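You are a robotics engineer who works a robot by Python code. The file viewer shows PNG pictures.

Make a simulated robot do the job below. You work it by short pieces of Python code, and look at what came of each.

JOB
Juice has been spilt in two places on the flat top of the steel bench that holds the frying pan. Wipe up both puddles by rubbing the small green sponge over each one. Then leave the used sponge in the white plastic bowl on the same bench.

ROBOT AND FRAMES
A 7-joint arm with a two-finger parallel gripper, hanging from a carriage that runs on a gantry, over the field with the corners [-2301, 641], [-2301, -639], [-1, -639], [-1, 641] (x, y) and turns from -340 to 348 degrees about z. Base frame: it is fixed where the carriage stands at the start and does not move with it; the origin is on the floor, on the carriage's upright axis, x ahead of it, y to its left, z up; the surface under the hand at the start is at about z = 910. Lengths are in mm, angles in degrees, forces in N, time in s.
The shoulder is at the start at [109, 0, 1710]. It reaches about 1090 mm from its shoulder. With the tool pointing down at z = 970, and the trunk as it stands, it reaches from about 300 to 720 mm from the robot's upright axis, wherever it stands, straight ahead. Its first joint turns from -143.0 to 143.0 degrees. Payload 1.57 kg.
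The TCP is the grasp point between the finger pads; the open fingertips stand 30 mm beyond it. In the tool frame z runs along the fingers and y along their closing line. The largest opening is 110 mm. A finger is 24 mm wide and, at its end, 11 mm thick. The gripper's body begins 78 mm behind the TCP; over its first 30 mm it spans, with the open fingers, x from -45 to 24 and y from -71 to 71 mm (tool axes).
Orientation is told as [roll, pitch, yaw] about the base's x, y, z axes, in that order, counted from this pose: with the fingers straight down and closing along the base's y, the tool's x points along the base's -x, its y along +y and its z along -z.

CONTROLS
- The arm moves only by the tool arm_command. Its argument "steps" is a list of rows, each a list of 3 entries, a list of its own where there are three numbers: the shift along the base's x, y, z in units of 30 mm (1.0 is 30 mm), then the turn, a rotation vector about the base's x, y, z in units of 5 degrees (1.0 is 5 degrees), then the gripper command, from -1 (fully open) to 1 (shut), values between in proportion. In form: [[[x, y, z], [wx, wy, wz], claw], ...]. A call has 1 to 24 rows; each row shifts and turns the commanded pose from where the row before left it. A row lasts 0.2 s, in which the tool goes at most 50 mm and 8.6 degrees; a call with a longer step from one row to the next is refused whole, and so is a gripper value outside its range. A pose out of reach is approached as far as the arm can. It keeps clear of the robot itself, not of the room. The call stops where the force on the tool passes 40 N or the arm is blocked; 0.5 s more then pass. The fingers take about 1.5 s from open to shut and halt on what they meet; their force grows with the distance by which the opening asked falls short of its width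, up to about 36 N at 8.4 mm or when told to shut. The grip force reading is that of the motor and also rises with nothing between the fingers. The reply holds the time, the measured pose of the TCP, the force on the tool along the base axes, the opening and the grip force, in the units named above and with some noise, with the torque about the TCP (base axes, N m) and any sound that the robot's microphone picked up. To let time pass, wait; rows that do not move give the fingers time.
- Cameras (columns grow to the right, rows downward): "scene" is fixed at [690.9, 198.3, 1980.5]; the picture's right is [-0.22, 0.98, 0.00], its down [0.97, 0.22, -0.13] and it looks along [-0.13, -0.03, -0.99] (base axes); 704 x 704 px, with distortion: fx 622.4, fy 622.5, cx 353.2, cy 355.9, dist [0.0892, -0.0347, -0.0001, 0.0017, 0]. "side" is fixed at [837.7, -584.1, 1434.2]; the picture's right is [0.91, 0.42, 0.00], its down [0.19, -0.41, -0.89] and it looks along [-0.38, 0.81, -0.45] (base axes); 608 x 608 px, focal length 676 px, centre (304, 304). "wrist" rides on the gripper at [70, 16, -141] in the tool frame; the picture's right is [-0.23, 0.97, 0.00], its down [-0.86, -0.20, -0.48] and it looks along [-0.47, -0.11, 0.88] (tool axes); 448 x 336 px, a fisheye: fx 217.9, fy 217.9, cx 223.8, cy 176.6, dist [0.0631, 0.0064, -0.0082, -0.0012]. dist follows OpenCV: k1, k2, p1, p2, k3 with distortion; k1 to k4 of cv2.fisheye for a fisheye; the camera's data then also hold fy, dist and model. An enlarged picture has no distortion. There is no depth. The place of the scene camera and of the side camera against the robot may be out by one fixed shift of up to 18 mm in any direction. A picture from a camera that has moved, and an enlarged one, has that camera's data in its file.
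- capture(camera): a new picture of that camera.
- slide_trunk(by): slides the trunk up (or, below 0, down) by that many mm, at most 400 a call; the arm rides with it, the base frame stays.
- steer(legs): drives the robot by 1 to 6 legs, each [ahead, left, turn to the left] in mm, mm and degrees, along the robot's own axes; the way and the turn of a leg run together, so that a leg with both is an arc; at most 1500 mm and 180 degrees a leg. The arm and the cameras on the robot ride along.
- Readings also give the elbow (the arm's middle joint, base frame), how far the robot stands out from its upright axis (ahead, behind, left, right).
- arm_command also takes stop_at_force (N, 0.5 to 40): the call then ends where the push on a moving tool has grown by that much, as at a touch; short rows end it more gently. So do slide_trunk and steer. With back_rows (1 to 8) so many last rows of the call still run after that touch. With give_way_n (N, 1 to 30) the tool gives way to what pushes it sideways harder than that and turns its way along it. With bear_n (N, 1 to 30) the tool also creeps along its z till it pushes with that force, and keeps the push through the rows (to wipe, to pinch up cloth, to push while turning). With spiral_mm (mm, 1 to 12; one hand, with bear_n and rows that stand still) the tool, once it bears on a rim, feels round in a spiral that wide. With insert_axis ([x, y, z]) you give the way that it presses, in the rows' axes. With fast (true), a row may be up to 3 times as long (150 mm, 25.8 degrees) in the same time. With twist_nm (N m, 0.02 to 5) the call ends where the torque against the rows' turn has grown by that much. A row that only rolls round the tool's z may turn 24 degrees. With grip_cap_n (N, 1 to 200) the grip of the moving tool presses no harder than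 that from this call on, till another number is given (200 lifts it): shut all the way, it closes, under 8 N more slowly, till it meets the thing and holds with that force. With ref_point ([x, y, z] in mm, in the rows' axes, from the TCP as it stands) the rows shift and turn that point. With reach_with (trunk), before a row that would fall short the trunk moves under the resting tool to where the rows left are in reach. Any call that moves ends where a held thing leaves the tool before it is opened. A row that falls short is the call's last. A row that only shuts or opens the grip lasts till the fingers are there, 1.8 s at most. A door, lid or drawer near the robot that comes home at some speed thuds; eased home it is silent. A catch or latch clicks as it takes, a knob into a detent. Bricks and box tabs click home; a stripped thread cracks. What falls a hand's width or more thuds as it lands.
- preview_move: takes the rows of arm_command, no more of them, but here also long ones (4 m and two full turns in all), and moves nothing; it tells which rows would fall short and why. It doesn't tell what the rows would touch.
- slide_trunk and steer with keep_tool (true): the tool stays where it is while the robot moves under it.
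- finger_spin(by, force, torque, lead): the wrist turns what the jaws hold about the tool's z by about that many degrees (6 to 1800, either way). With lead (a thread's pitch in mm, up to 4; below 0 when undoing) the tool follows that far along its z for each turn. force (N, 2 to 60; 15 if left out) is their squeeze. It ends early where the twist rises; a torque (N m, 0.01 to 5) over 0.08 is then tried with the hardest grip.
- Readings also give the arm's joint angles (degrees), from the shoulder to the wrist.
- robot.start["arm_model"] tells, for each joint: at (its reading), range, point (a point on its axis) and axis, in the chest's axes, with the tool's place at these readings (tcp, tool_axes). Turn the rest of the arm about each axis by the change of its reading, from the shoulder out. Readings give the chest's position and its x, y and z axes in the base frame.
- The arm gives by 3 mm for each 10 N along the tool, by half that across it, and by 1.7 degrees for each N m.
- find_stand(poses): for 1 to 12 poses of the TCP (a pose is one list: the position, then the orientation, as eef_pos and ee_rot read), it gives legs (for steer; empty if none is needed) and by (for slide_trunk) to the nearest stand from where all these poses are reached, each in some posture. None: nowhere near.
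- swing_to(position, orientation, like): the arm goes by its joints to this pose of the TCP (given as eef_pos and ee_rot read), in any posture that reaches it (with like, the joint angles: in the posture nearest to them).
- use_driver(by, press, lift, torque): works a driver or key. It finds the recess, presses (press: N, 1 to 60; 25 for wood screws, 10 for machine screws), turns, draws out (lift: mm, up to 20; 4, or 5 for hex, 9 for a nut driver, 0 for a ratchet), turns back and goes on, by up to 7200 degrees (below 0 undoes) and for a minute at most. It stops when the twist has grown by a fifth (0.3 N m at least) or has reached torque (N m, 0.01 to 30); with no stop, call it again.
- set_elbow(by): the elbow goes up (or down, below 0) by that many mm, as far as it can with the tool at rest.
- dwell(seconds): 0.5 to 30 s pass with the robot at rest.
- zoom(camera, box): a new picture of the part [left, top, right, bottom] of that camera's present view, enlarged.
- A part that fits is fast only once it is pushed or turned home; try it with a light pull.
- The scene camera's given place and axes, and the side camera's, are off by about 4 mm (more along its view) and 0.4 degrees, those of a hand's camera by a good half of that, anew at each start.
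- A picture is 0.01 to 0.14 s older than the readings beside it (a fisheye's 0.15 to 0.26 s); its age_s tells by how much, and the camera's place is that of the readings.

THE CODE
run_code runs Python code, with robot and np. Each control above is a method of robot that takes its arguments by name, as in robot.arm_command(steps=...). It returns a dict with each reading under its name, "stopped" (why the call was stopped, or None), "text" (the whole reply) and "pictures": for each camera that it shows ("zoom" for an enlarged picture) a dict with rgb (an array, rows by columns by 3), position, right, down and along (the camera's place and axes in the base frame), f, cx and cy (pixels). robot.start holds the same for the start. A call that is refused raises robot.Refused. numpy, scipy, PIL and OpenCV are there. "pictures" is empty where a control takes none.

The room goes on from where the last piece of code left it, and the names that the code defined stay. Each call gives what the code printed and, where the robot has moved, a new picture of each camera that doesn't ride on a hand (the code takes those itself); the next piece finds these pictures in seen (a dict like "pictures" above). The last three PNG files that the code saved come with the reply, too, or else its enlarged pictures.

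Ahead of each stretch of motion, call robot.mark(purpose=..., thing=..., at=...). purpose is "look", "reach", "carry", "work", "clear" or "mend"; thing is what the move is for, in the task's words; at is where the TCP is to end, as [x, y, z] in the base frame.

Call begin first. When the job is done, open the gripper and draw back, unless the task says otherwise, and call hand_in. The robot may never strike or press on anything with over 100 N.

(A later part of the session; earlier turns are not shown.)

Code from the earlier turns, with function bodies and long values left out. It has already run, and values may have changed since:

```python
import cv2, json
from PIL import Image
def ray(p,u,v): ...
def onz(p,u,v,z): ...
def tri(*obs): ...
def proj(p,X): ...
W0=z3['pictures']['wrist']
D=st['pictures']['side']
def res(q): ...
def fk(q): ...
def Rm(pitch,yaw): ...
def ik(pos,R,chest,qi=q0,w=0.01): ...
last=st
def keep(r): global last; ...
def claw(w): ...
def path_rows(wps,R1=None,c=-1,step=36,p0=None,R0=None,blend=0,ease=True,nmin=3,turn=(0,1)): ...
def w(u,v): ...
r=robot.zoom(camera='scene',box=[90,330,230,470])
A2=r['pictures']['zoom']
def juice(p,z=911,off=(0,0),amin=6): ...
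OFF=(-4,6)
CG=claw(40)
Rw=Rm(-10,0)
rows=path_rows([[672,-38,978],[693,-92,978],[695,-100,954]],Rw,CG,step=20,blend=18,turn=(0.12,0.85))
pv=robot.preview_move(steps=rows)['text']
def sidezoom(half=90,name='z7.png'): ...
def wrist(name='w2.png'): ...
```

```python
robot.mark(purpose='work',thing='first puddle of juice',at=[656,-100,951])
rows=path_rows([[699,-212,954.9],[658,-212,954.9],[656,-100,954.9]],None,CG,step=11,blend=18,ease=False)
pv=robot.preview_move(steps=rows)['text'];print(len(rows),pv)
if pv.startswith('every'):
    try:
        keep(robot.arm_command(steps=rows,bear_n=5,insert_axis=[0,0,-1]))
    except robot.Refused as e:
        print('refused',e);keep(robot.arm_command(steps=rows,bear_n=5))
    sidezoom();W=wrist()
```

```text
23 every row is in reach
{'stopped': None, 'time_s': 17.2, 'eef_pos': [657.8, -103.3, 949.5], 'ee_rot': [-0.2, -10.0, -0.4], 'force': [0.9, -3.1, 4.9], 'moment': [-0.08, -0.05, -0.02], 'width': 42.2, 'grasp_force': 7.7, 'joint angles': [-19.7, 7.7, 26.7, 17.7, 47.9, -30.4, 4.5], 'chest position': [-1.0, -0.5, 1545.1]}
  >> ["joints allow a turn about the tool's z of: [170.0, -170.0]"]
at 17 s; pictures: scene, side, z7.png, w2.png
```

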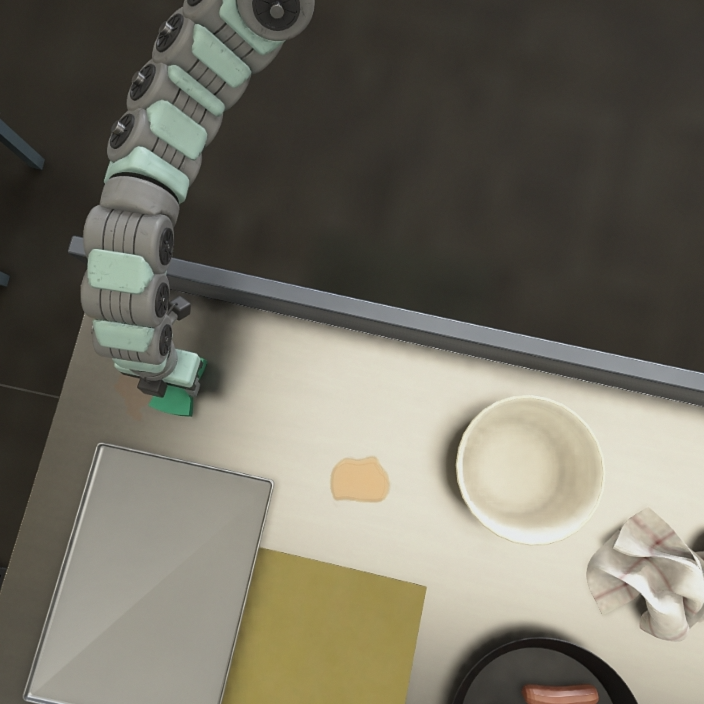

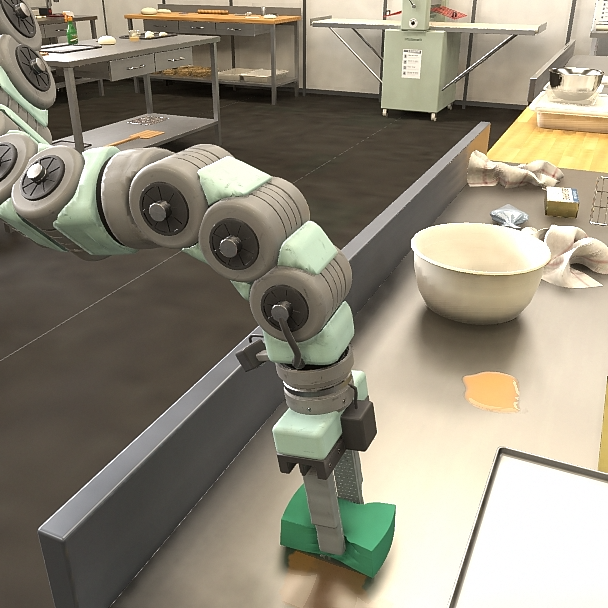

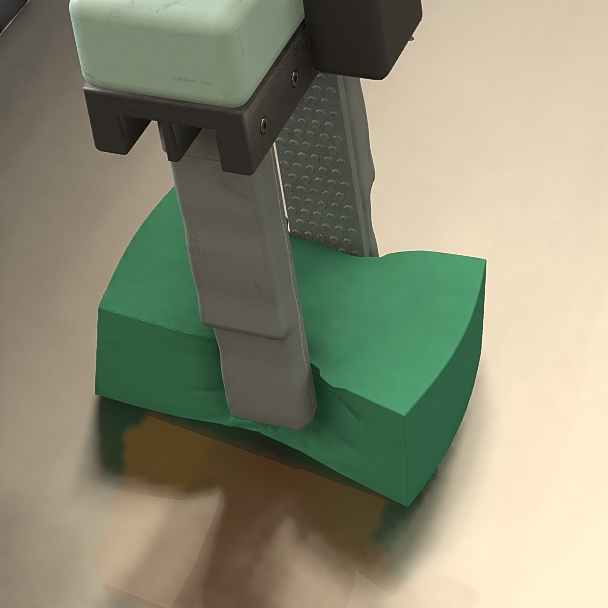

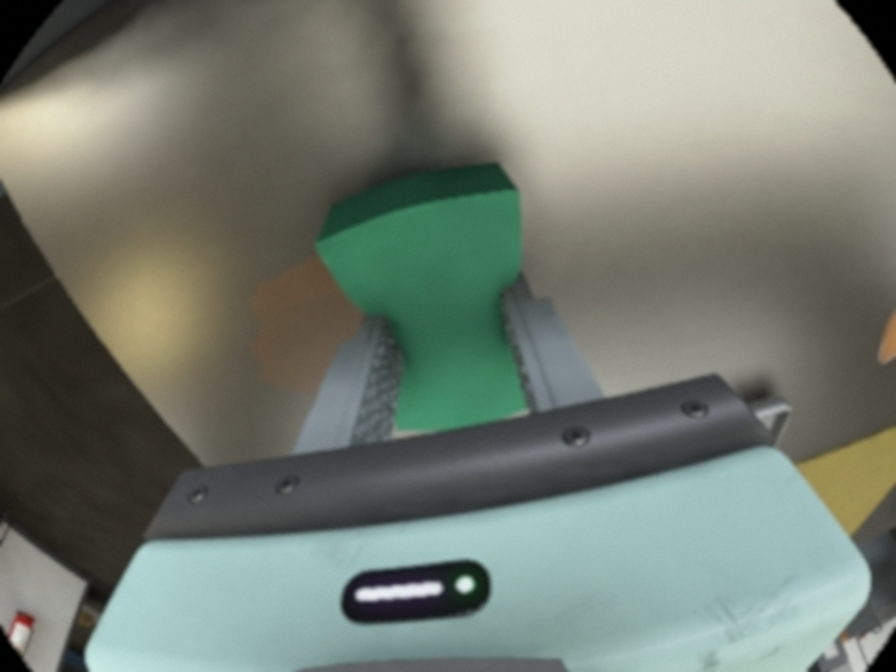

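```python
def scenezoom(box,name='z1.png'):
    p=robot.zoom(camera='scene',box=box)['pictures']['zoom'];Image.fromarray(p['rgb']).save(name);return p
A3=scenezoom([90,330,230,470],'a3.png')
def wipe(xy,step,f=5):
    z=last['eef_pos'][2]
    rows=path_rows([[x,y,z] for x,y in xy],None,CG,step=step,blend=14,ease=False)
    print(len(rows),'rows')
    for i in range(0,len(rows),24):
        pv=robot.preview_move(steps=rows[i:i+24])['text']
        if not pv.startswith('every'): print(pv);return False
        r=keep(robot.arm_command(steps=rows[i:i+24],bear_n=f,insert_axis=[0,0,-1]))
        if r['stopped']: return False
    return True
robot.mark(purpose='work',thing='first puddle of juice',at=[660,-95,950])
wipe([(695,-104),(697,-215),(662,-215),(662,-102),(692,-102),(692,-215),(660,-215),(660,-92)],22.5)
A4=scenezoom([90,330,230,470],'a4.png');W=wrist()
```

```text
25 rows
{'stopped': None, 'time_s': 22.4, 'eef_pos': [658.4, -114.0, 949.1], 'ee_rot': [-0.3, -9.9, -0.4], 'force': [0.0, -2.1, 5.4], 'moment': [-0.11, -0.02, 0.01], 'width': 42.2, 'grasp_force': 8.4, 'joint angles': [-16.3, 8.2, 25.0, 17.9, 44.8, -30.7, 2.3], 'chest position': [-1.0, -0.5, 1545.1]}
  >> ["joints allow a turn about the tool's z of: [170.0, -170.0]"]
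{'stopped': None, 'time_s': 23.1, 'eef_pos': [658.9, -93.3, 948.6], 'ee_rot': [-0.1, -9.9, -0.4], 'force': [-1.2, -3.0, 4.1], 'moment': [-0.06, 0.0, 0.02], 'width': 42.2, 'grasp_force': 7.9, 'joint angles': [-17.3, 8.0, 24.3, 18.5, 43.7, -31.1, 5.4], 'chest position': [-1.0, -0.5, 1545.1]}
  >> ["joints allow a turn about the tool's z of: [190.0, -170.0]"]
at 23 s; pictures: scene, side, a3.png, a4.png, w2.png
```

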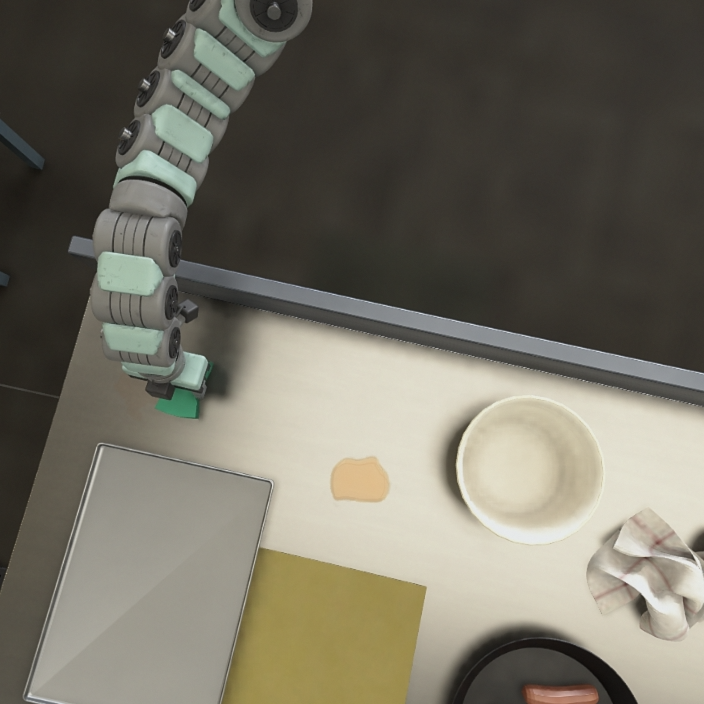

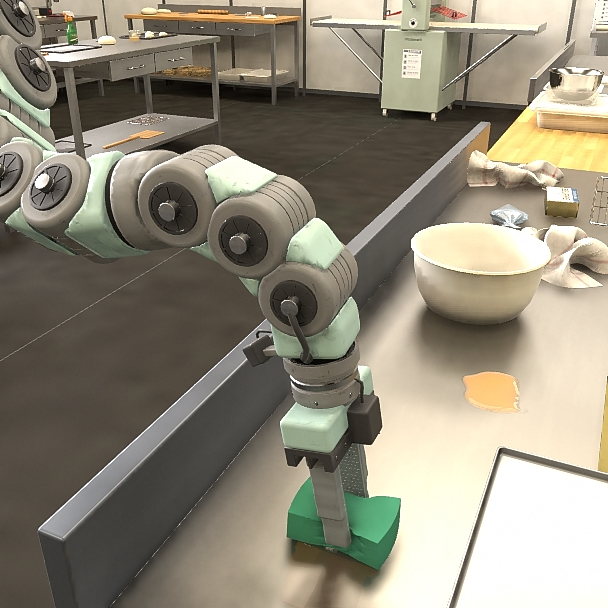

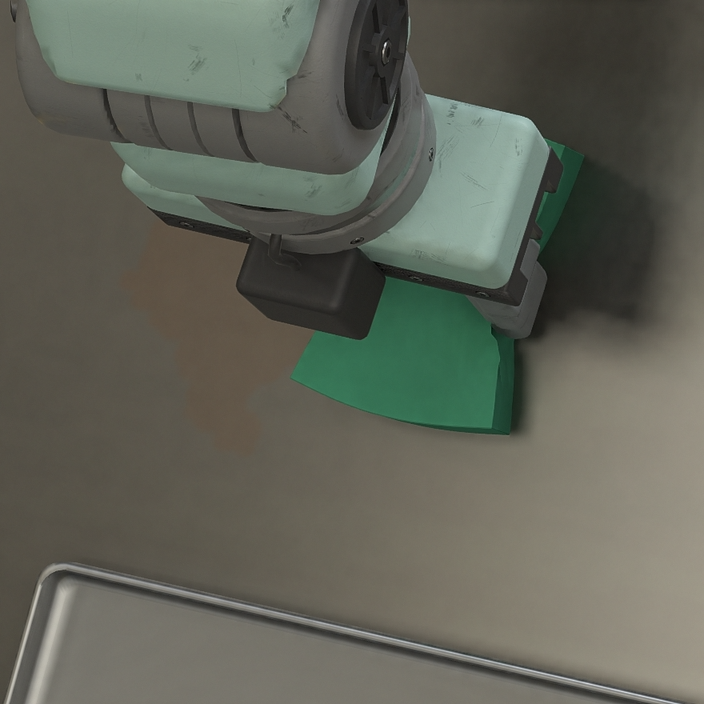

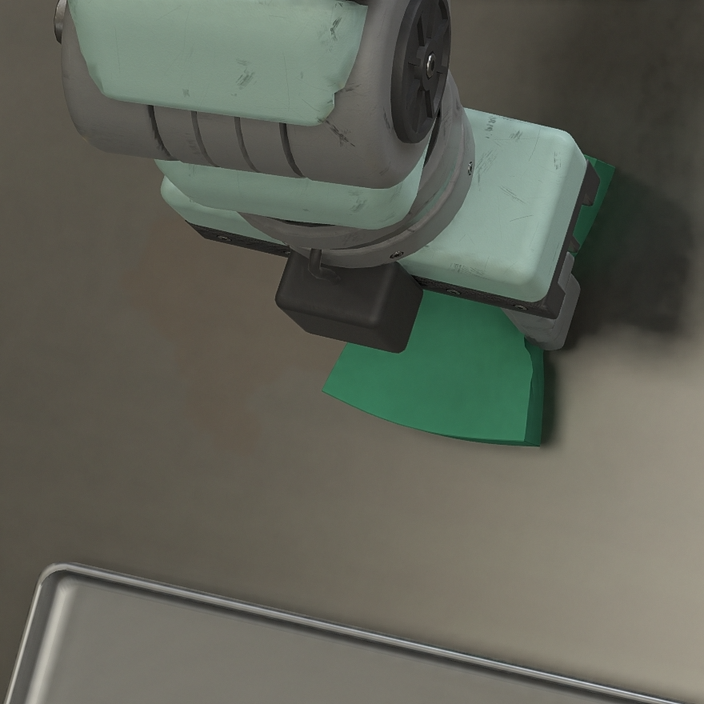

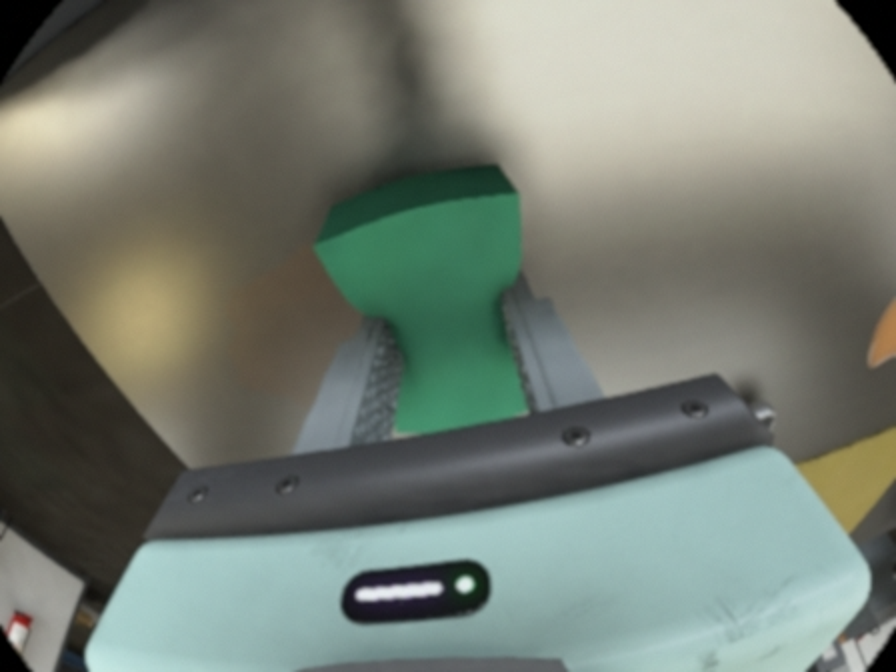

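```python
def projN(p,X):
    X=X-p['position'];c=np.stack([X@p['right'],X@p['down'],X@p['along']],-1).reshape(-1,1,3)
    f=p['f'];fy=p.get('fy',f);K=np.array([[f,0,p['cx']],[0,fy,p['cy']],[0,0,1.]])
    if p.get('model')=='fisheye': uv=cv2.fisheye.projectPoints(c,np.zeros(3),np.zeros(3),K,np.array(p['dist'],float))[0]
    else: uv=cv2.projectPoints(c,np.zeros(3),np.zeros(3),K,np.array(p.get('dist',np.zeros(5)),float))[0]
    return uv.reshape(X.shape[:-1]+(2,)).astype(np.float32)
def tint(p,cx,cy,off=(0,0),h=100,lo=0.0,hi=0.10):
    xs=np.arange(cx-h,cx+h,1.);ys=np.arange(cy-h,cy+h,1.)
    X,Y=np.meshgrid(xs,ys,indexing='ij');uv=projN(p,np.stack([X-off[0],Y-off[1],X*0+911],-1))
    im=cv2.remap(cv2.GaussianBlur(p['rgb'].astype(np.float32),(0,0),1.2),uv[...,0],uv[...,1],cv2.INTER_LINEAR)
    t=(im[...,0]-im[...,1])/(im[...,0]+im[...,1]+1)
    col=cv2.applyColorMap((np.clip((t-lo)/(hi-lo),0,1)*255).astype(np.uint8),cv2.COLORMAP_TURBO)[...,::-1]
    out=cv2.resize(np.vstack([im.astype(np.uint8),col]),None,fx=2,fy=2)
    for k in range(0,2*h,40):
        cv2.putText(out,str(int(xs[k])),(0,4*h+2*k+4),0,0.4,(255,255,255),1);cv2.putText(out,'|'+str(int(ys[k])),(2*k,8*h-6),0,0.4,(255,255,255),1)
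    return out
G=robot.zoom(camera='side',box=[250,428,430,608])['pictures']['zoom']
Image.fromarray(np.hstack([tint(A4,680,-160,OFF),tint(W,680,-160),tint(G,680,-160,(5,0))])).save('t.png')
```

```text
at 23 s; pictures: t.png
```

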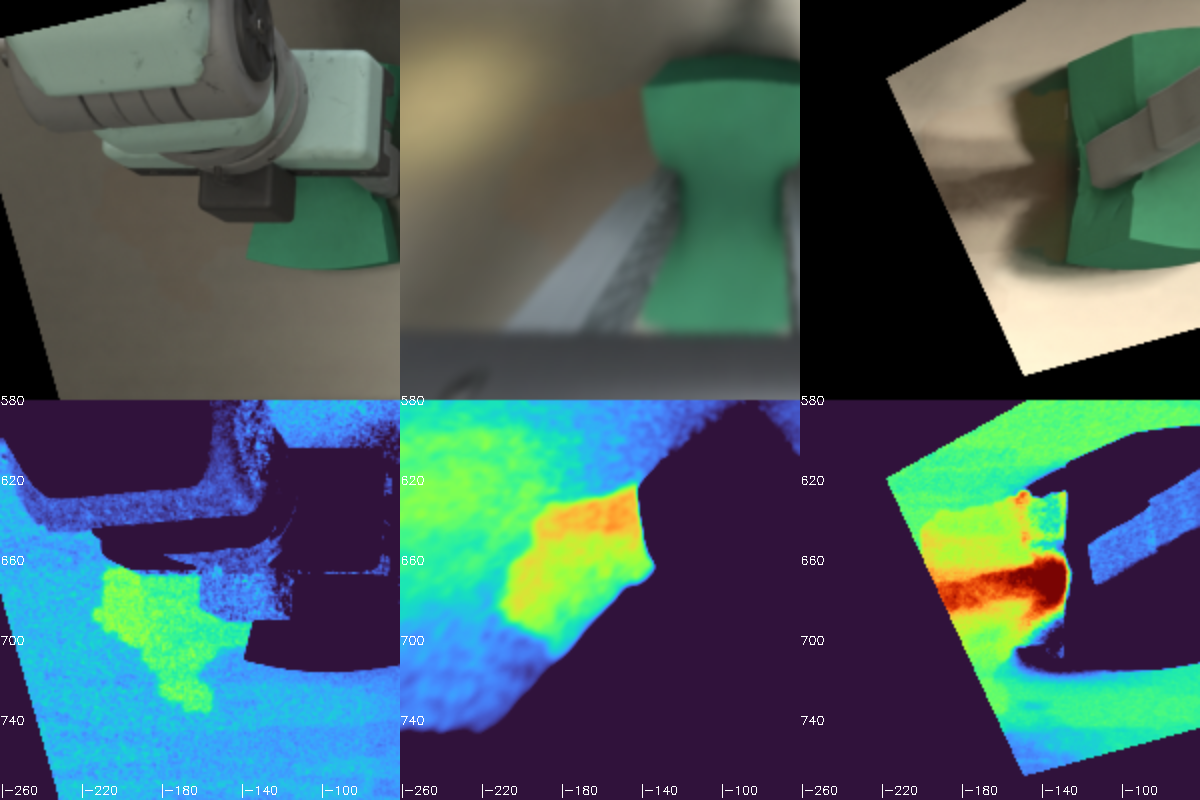

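```python
def wipe(xy,n,f=6):
    z=last['eef_pos'][2]
    rows=path_rows([[x,y,z] for x,y in xy],None,CG,step=1e4,blend=14,ease=False,nmin=n)
    print(len(rows),'rows of',round(30*np.linalg.norm(rows[1][0]),1))
    for i in range(0,len(rows),24):
        if i==0:
            pv=robot.preview_move(steps=rows[i:i+24])['text']
            if not pv.startswith('every'): print(pv);return False
        r=keep(robot.arm_command(steps=rows[i:i+24],bear_n=f,insert_axis=[0,0,-1]))
        if r['stopped']: return False
    return True
robot.mark(purpose='work',thing='first puddle of juice',at=[692,-85,948])
loop=[(662,-228),(694,-228),(694,-98),(662,-98)]
wipe(loop*3+[(662,-228),(692,-228),(692,-85)],48,6)
A4=scenezoom([90,330,230,470],'a4.png');W=wrist()
G=robot.zoom(camera='side',box=[250,428,430,608])['pictures']['zoom'];Image.fromarray(G['rgb']).save('z7.png')
Image.fromarray(np.hstack([tint(A4,680,-160,OFF),tint(W,680,-160),tint(G,680,-160,(5,0))])).save('t.png')
```

```text
48 rows of 25.1
{'stopped': None, 'time_s': 28.4, 'eef_pos': [675.6, -94.8, 948.3], 'ee_rot': [-0.2, -10.4, -0.3], 'force': [1.7, -1.2, 5.5], 'moment': [-0.07, -0.05, 0.01], 'width': 42.2, 'grasp_force': 8.0, 'joint angles': [-16.3, 9.4, 22.3, 17.3, 38.9, -30.8, 1.8], 'chest position': [-0.8, -0.4, 1545.1]}
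  >> ["joints allow a turn about the tool's z of: [190.0, -170.0]"]
{'stopped': None, 'time_s': 33.7, 'eef_pos': [692.2, -82.8, 948.3], 'ee_rot': [-0.2, -10.0, -0.4], 'force': [0.1, -3.0, 5.5], 'moment': [-0.11, -0.04, -0.01], 'width': 42.2, 'grasp_force': 8.2, 'joint angles': [-16.0, 10.7, 19.9, 16.3, 33.4, -30.7, 0.5], 'chest position': [-1.0, -0.5, 1545.1]}
  >> ["joints allow a turn about the tool's z of: [170.0, -170.0]"]
at 34 s; pictures: scene, side, w2.png, z7.png, t.png
```

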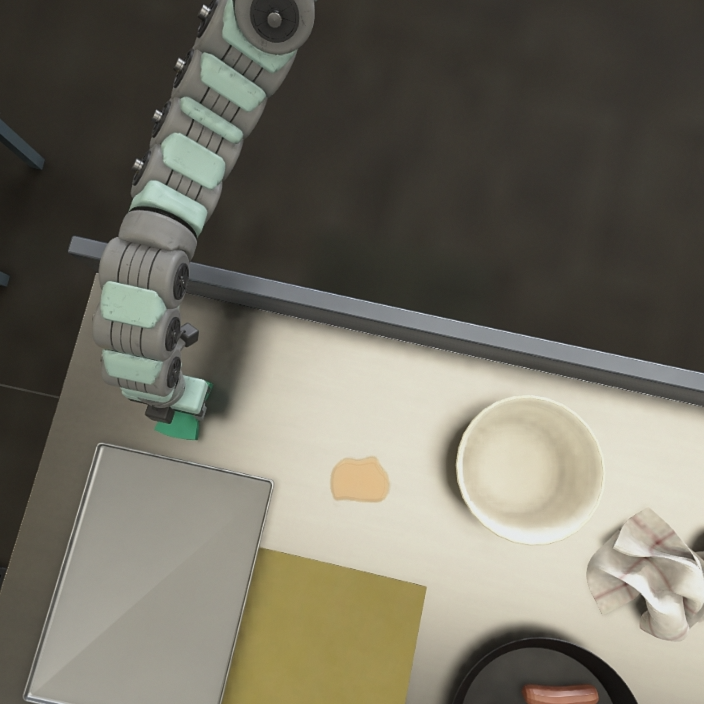

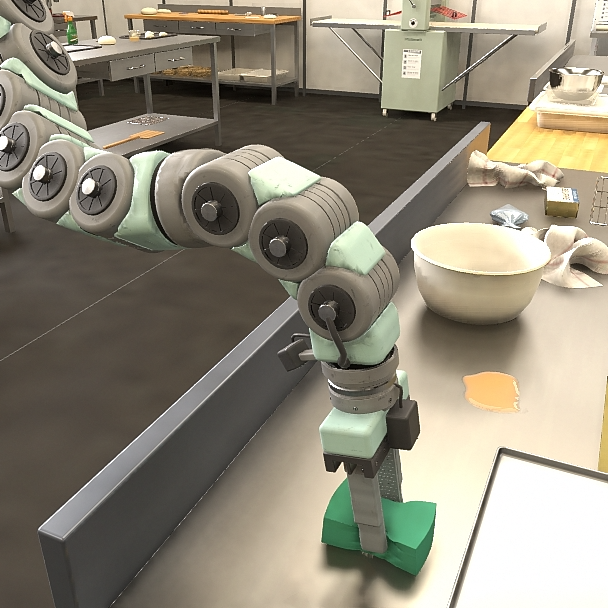

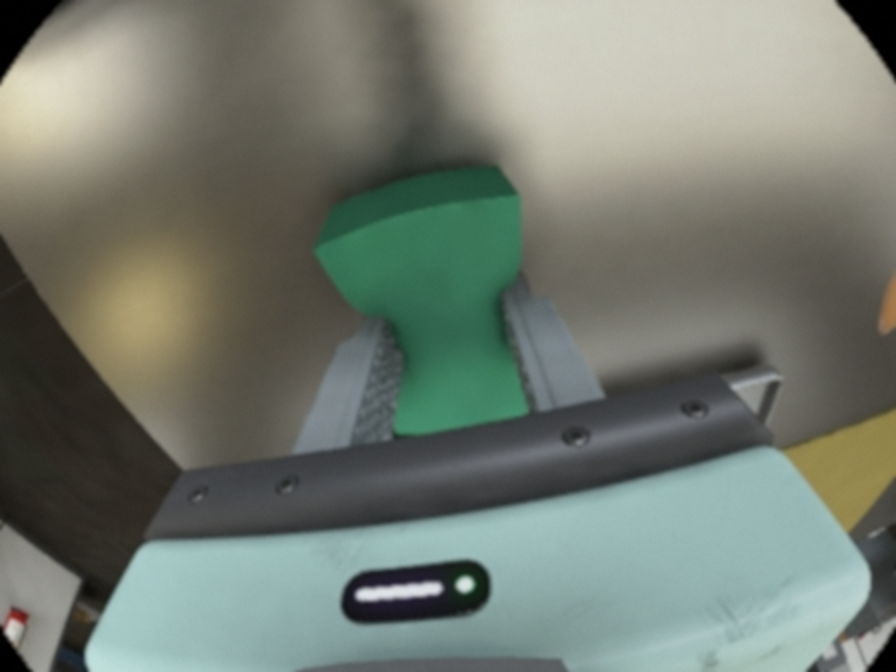

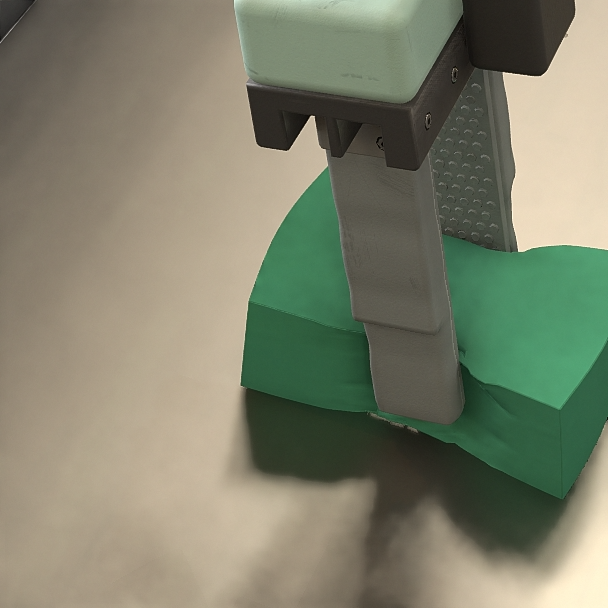

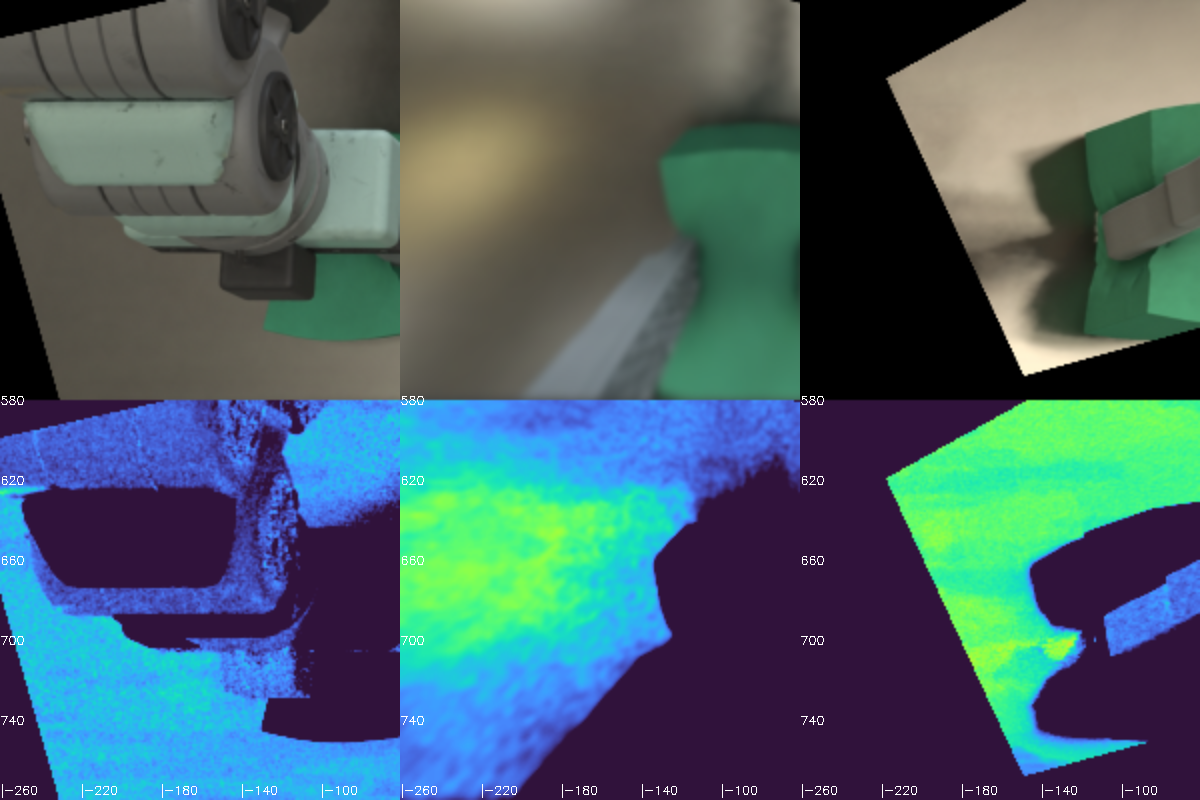

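```python
robot.mark(purpose='work',thing='first puddle of juice',at=[662,-95,948])
ok=wipe([(695,-222),(662,-222),(662,-100),(695,-100),(695,-222),(662,-222),(662,-95)],24,6)
if ok:
    robot.mark(purpose='carry',thing='small green sponge to the second puddle',at=[765,160,952])
    rows=path_rows([[668,-88,982],[730,-72,990]],None,CG,step=28,blend=25)
    pv=robot.preview_move(steps=rows)['text'];print(len(rows),pv)
    if pv.startswith('every'):
        keep(robot.arm_command(steps=rows))
W=wrist()
G=robot.zoom(camera='side',box=[250,428,430,608])['pictures']['zoom'];Image.fromarray(G['rgb']).save('z7.png')
F2=scenezoom([290,410,430,550],'f2.png')
Image.fromarray(np.hstack([tint(W,680,-160),tint(G,680,-160,(5,0)),tint(F2,755,230,OFF)])).save('t.png')
```

```text
24 rows of 24.1
{'stopped': None, 'time_s': 39.0, 'eef_pos': [663.0, -94.2, 948.2], 'ee_rot': [-0.2, -10.2, -0.2], 'force': [1.0, -2.3, 6.5], 'moment': [-0.09, -0.01, 0.0], 'width': 42.2, 'grasp_force': 9.0, 'joint angles': [-9.5, 8.7, 18.5, 19.6, 33.8, -32.3, 2.5], 'chest position': [-0.9, -0.5, 1545.1]}
  >> ["joints allow a turn about the tool's z of: [190.0, -170.0]"]
6 every row is in reach
{'stopped': None, 'time_s': 40.7, 'eef_pos': [728.4, -72.1, 986.4], 'ee_rot': [0.3, -9.8, -0.3], 'force': [-0.3, -1.1, -1.0], 'moment': [0.0, -0.01, 0.0], 'width': 42.1, 'grasp_force': 7.3, 'joint angles': [-15.5, 13.9, 17.9, 14.8, 27.6, -31.7, -2.2], 'chest position': [-1.4, -0.2, 1545.1]}
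  >> ["joints allow a turn about the tool's z of: [200.0, -170.0]"]
at 41 s; pictures: scene, side, z7.png, f2.png, t.png
```

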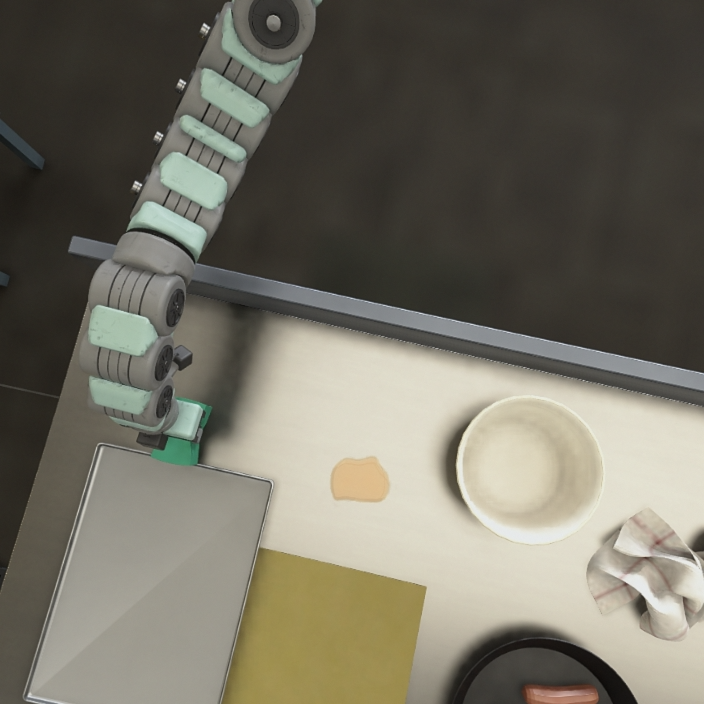

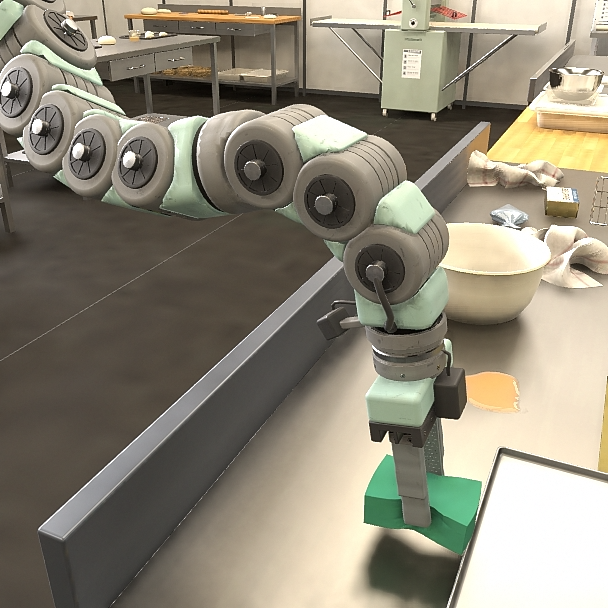

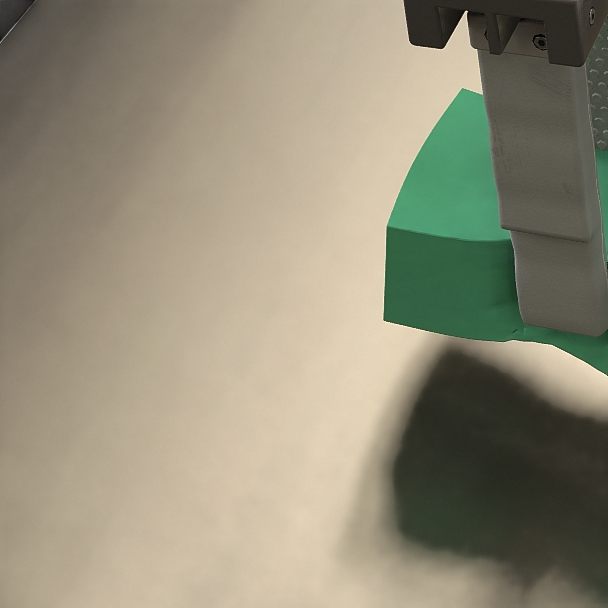

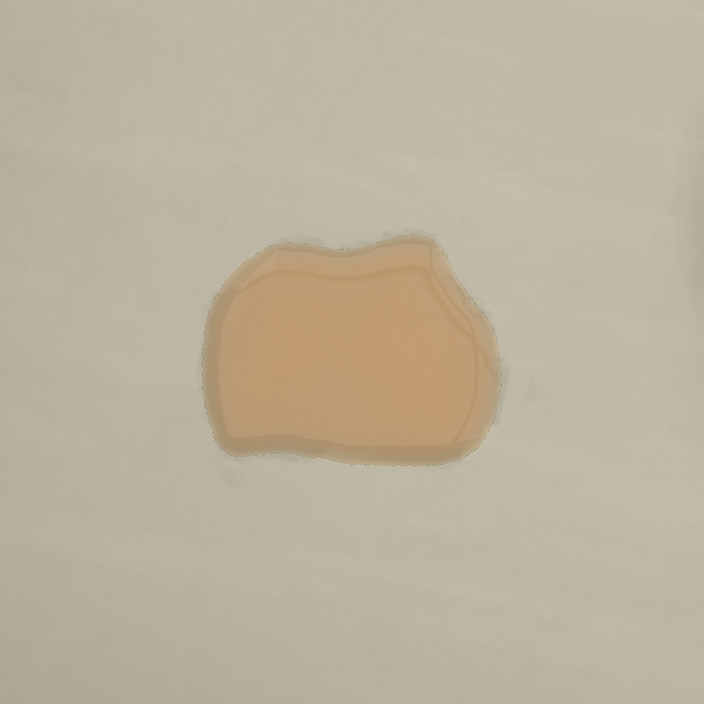

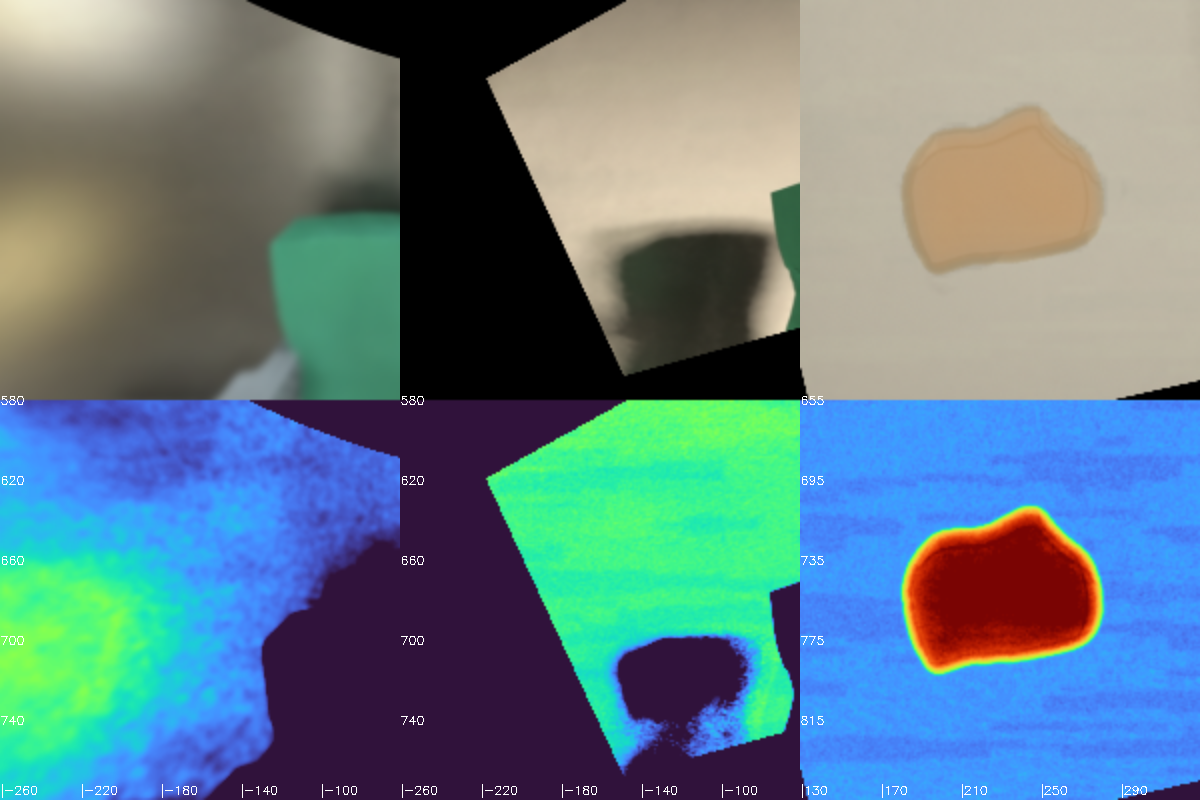

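```python
robot.mark(purpose='carry',thing='small green sponge to the second puddle',at=[756,165,952])
keep(robot.steer(legs=[[0,230,0]]));print(last['robot x, y, heading'])
W3=wrist()
A4=scenezoom([90,330,230,470],'a4.png')
Image.fromarray(np.hstack([tint(A4,680,-160,OFF,hi=0.06),tint(W3,755,230)])).save('t.png')
im=np.array(Image.open('w2.png'))
for a in np.arange(0,360,10):
    u,v=proj(W3,[667+109.5*np.cos(np.radians(a)),468+109.5*np.sin(np.radians(a)),1022])*2+.5
    cv2.circle(im,(int(u),int(v)),2,(255,0,0),-1)
im0=np.array(Image.fromarray(W0['rgb']).resize((896,672),Image.BICUBIC))
for a in np.arange(0,360,10):
    u,v=proj(W0,[667+109.5*np.cos(np.radians(a)),468+109.5*np.sin(np.radians(a)),1022])*2+.5
    cv2.circle(im0,(int(u),int(v)),2,(255,0,0),-1)
Image.fromarray(np.hstack([im,im0[:,400:760]])).save('w2.png')
```

```text
{'stopped': None, 'time_s': 42.5, 'eef_pos': [730.1, 143.1, 986.9], 'ee_rot': [0.3, -10.1, -0.8], 'force': [0.5, -0.2, 0.4], 'moment': [-0.02, -0.03, -0.01], 'width': 42.1, 'grasp_force': 6.7, 'joint angles': [-15.5, 13.8, 17.9, 14.8, 27.6, -31.7, -2.1], 'chest position': [-0.9, 218.7, 1544.5]}
[-2.0, 219.4, -0.6]
at 42 s; pictures: scene, side, a4.png, t.png, w2.png
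```

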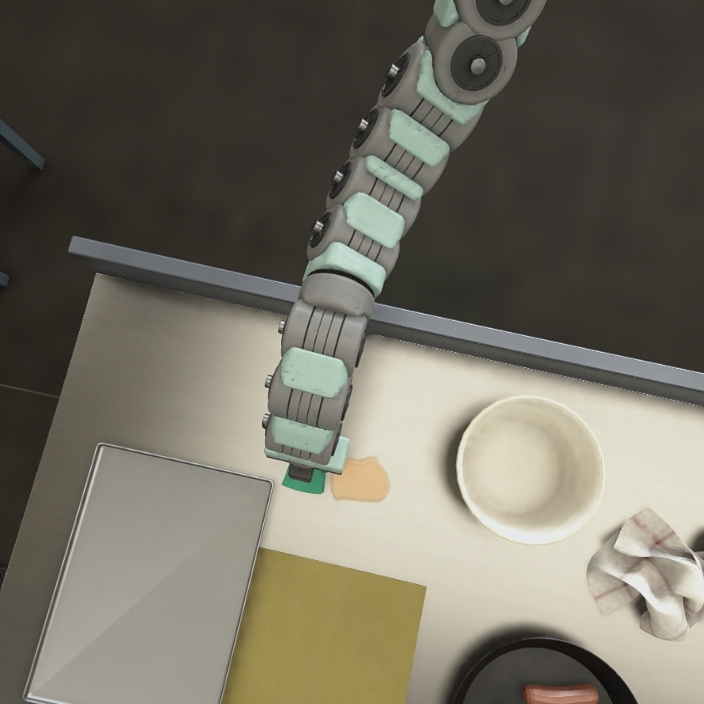

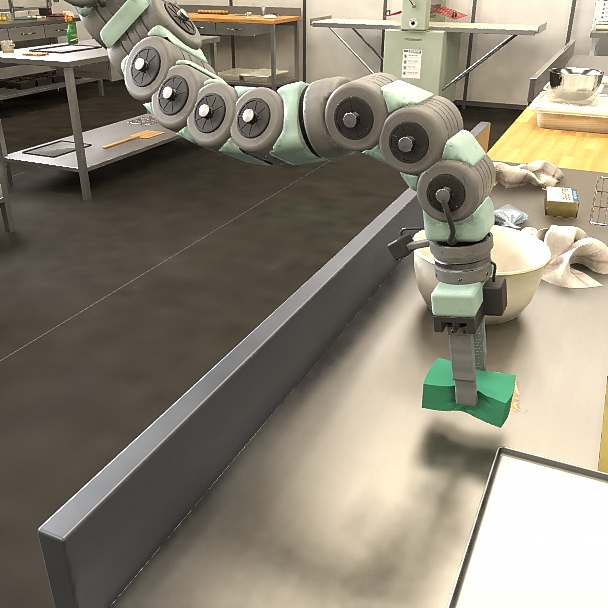

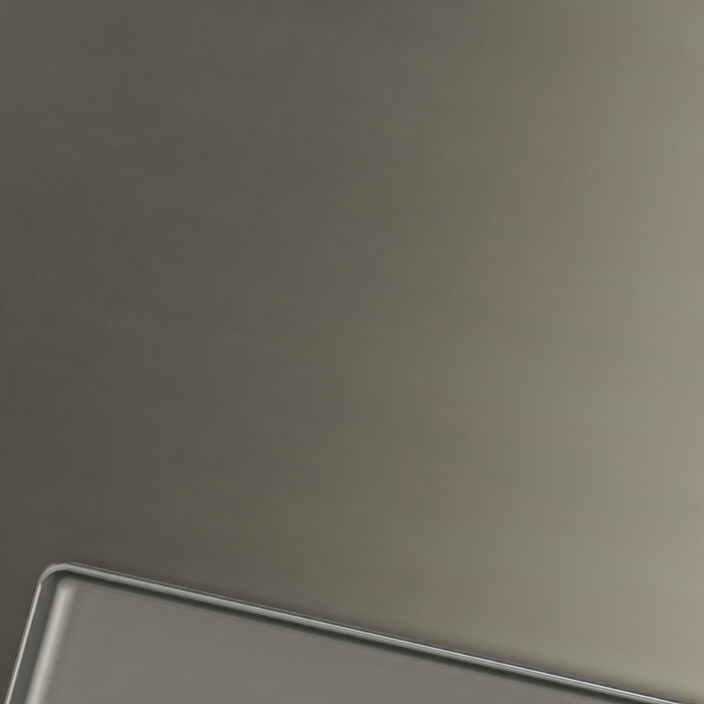

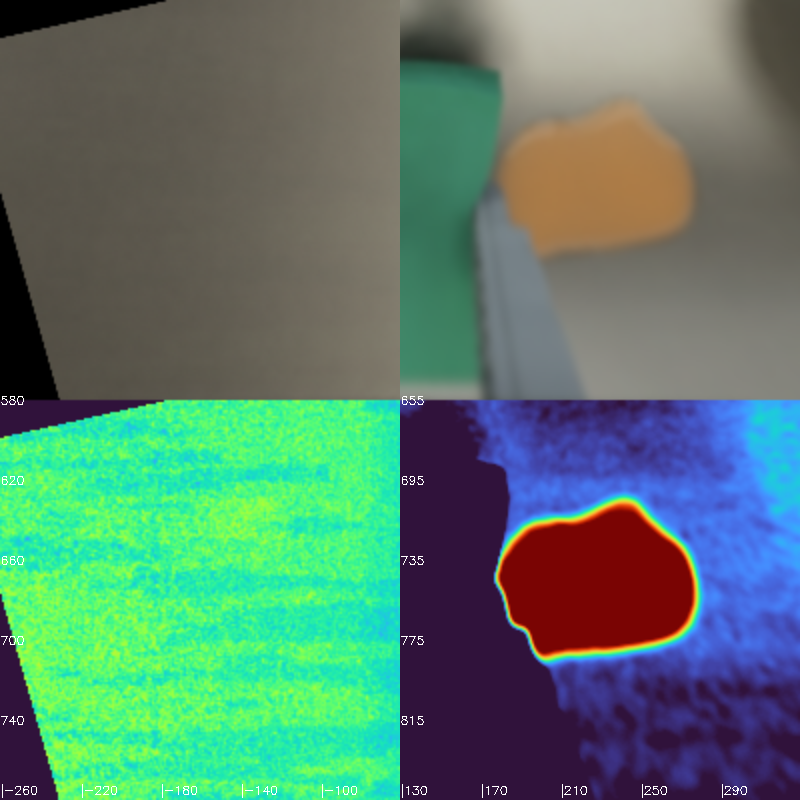

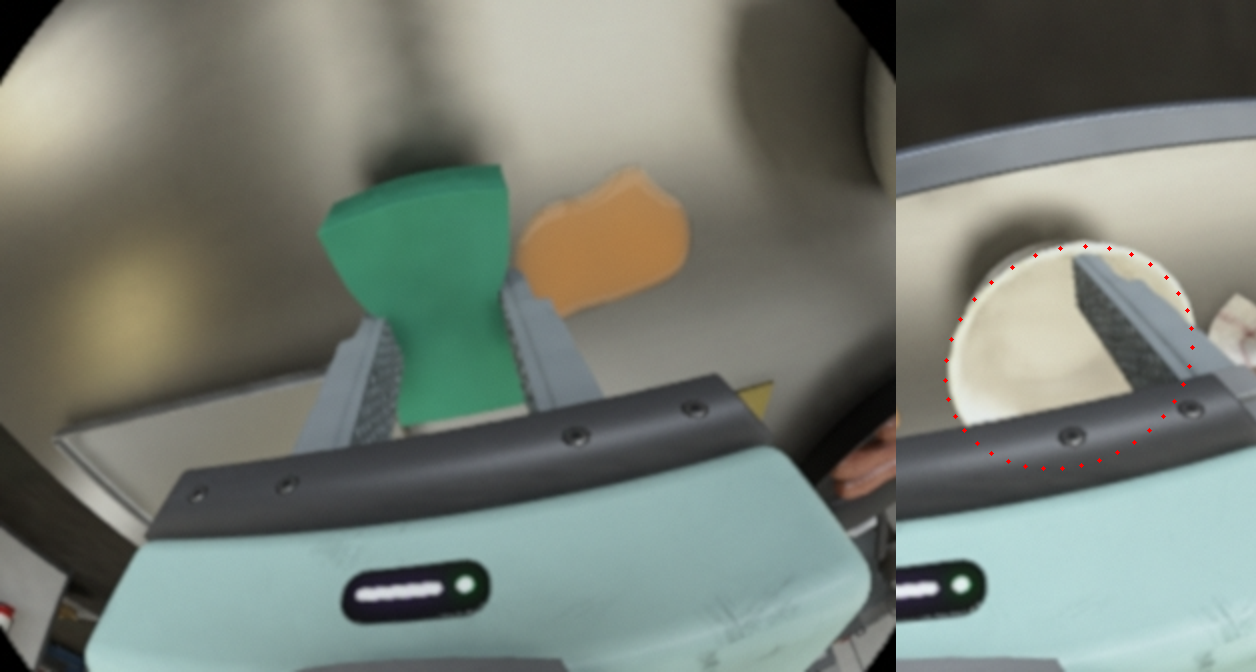

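```python
robot.mark(purpose='carry',thing='small green sponge to the second puddle',at=[754,162,952])
rows=path_rows([[751,158,975],[754,162,952]],Rw,CG,step=20,blend=12)
pv=robot.preview_move(steps=rows)['text'];print(len(rows),pv)
ok=pv.startswith('every') and not keep(robot.arm_command(steps=rows))['stopped']
if ok:
    robot.mark(purpose='work',thing='second puddle of juice',at=[738,150,948])
    ok=wipe([(754,288),(738,288),(738,166)],23,5.5)
if ok:
    loop=[(753,164),(753,291),(738,291),(738,164)]
    ok=wipe(loop*3+loop[:3]+[(738,150)],48,6)
W=wrist();F3=scenezoom([290,410,430,550],'f2.png')
Image.fromarray(np.hstack([tint(F3,755,230,OFF),tint(W,755,230)])).save('t.png')
```

```text
5 every row is in reach
{'stopped': None, 'time_s': 44.0, 'eef_pos': [752.7, 163.6, 951.2], 'ee_rot': [-0.1, -9.8, -0.2], 'force': [-1.2, -0.8, 4.0], 'moment': [-0.01, -0.01, 0.0], 'width': 42.2, 'grasp_force': 8.2, 'joint angles': [-18.7, 16.8, 16.0, 9.1, 20.8, -27.2, -6.7], 'chest position': [-0.7, 219.2, 1544.5]}
  >> ["joints allow a turn about the tool's z of: [190.0, -160.0]"]
23 rows of 11.1
{'stopped': None, 'time_s': 49.0, 'eef_pos': [739.7, 166.0, 950.0], 'ee_rot': [0.3, -10.2, -0.1], 'force': [-0.2, 2.3, 4.5], 'moment': [0.08, 0.01, -0.01], 'width': 42.2, 'grasp_force': 8.2, 'joint angles': [-16.9, 14.8, 15.4, 11.9, 22.4, -28.7, -3.7], 'chest position': [0.2, 221.2, 1545.5]}
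  >> ["joints allow a turn about the tool's z of: [190.0, -160.0]"]
48 rows of 23.0
{'stopped': None, 'time_s': 54.3, 'eef_pos': [748.0, 165.6, 947.3], 'ee_rot': [0.4, -10.1, -0.2], 'force': [-0.8, 2.2, 6.6], 'moment': [0.06, -0.03, 0.0], 'width': 42.2, 'grasp_force': 8.1, 'joint angles': [-14.9, 15.8, 13.8, 10.9, 19.5, -28.0, -5.1], 'chest position': [0.2, 221.3, 1545.5]}
  >> ["joints allow a turn about the tool's z of: [190.0, -160.0]"]
{'stopped': None, 'time_s': 59.5, 'eef_pos': [738.1, 152.7, 947.8], 'ee_rot': [0.4, -10.0, 0.0], 'force': [0.7, 2.6, 6.0], 'moment': [0.09, -0.04, 0.02], 'width': 42.2, 'grasp_force': 7.9, 'joint angles': [-11.5, 14.9, 12.9, 12.4, 19.4, -29.0, -5.4], 'chest position': [0.3, 221.4, 1545.5]}
  >> ["joints allow a turn about the tool's z of: [190.0, -160.0]"]
at 60 s; pictures: scene, side, w2.png, f2.png, t.png
```

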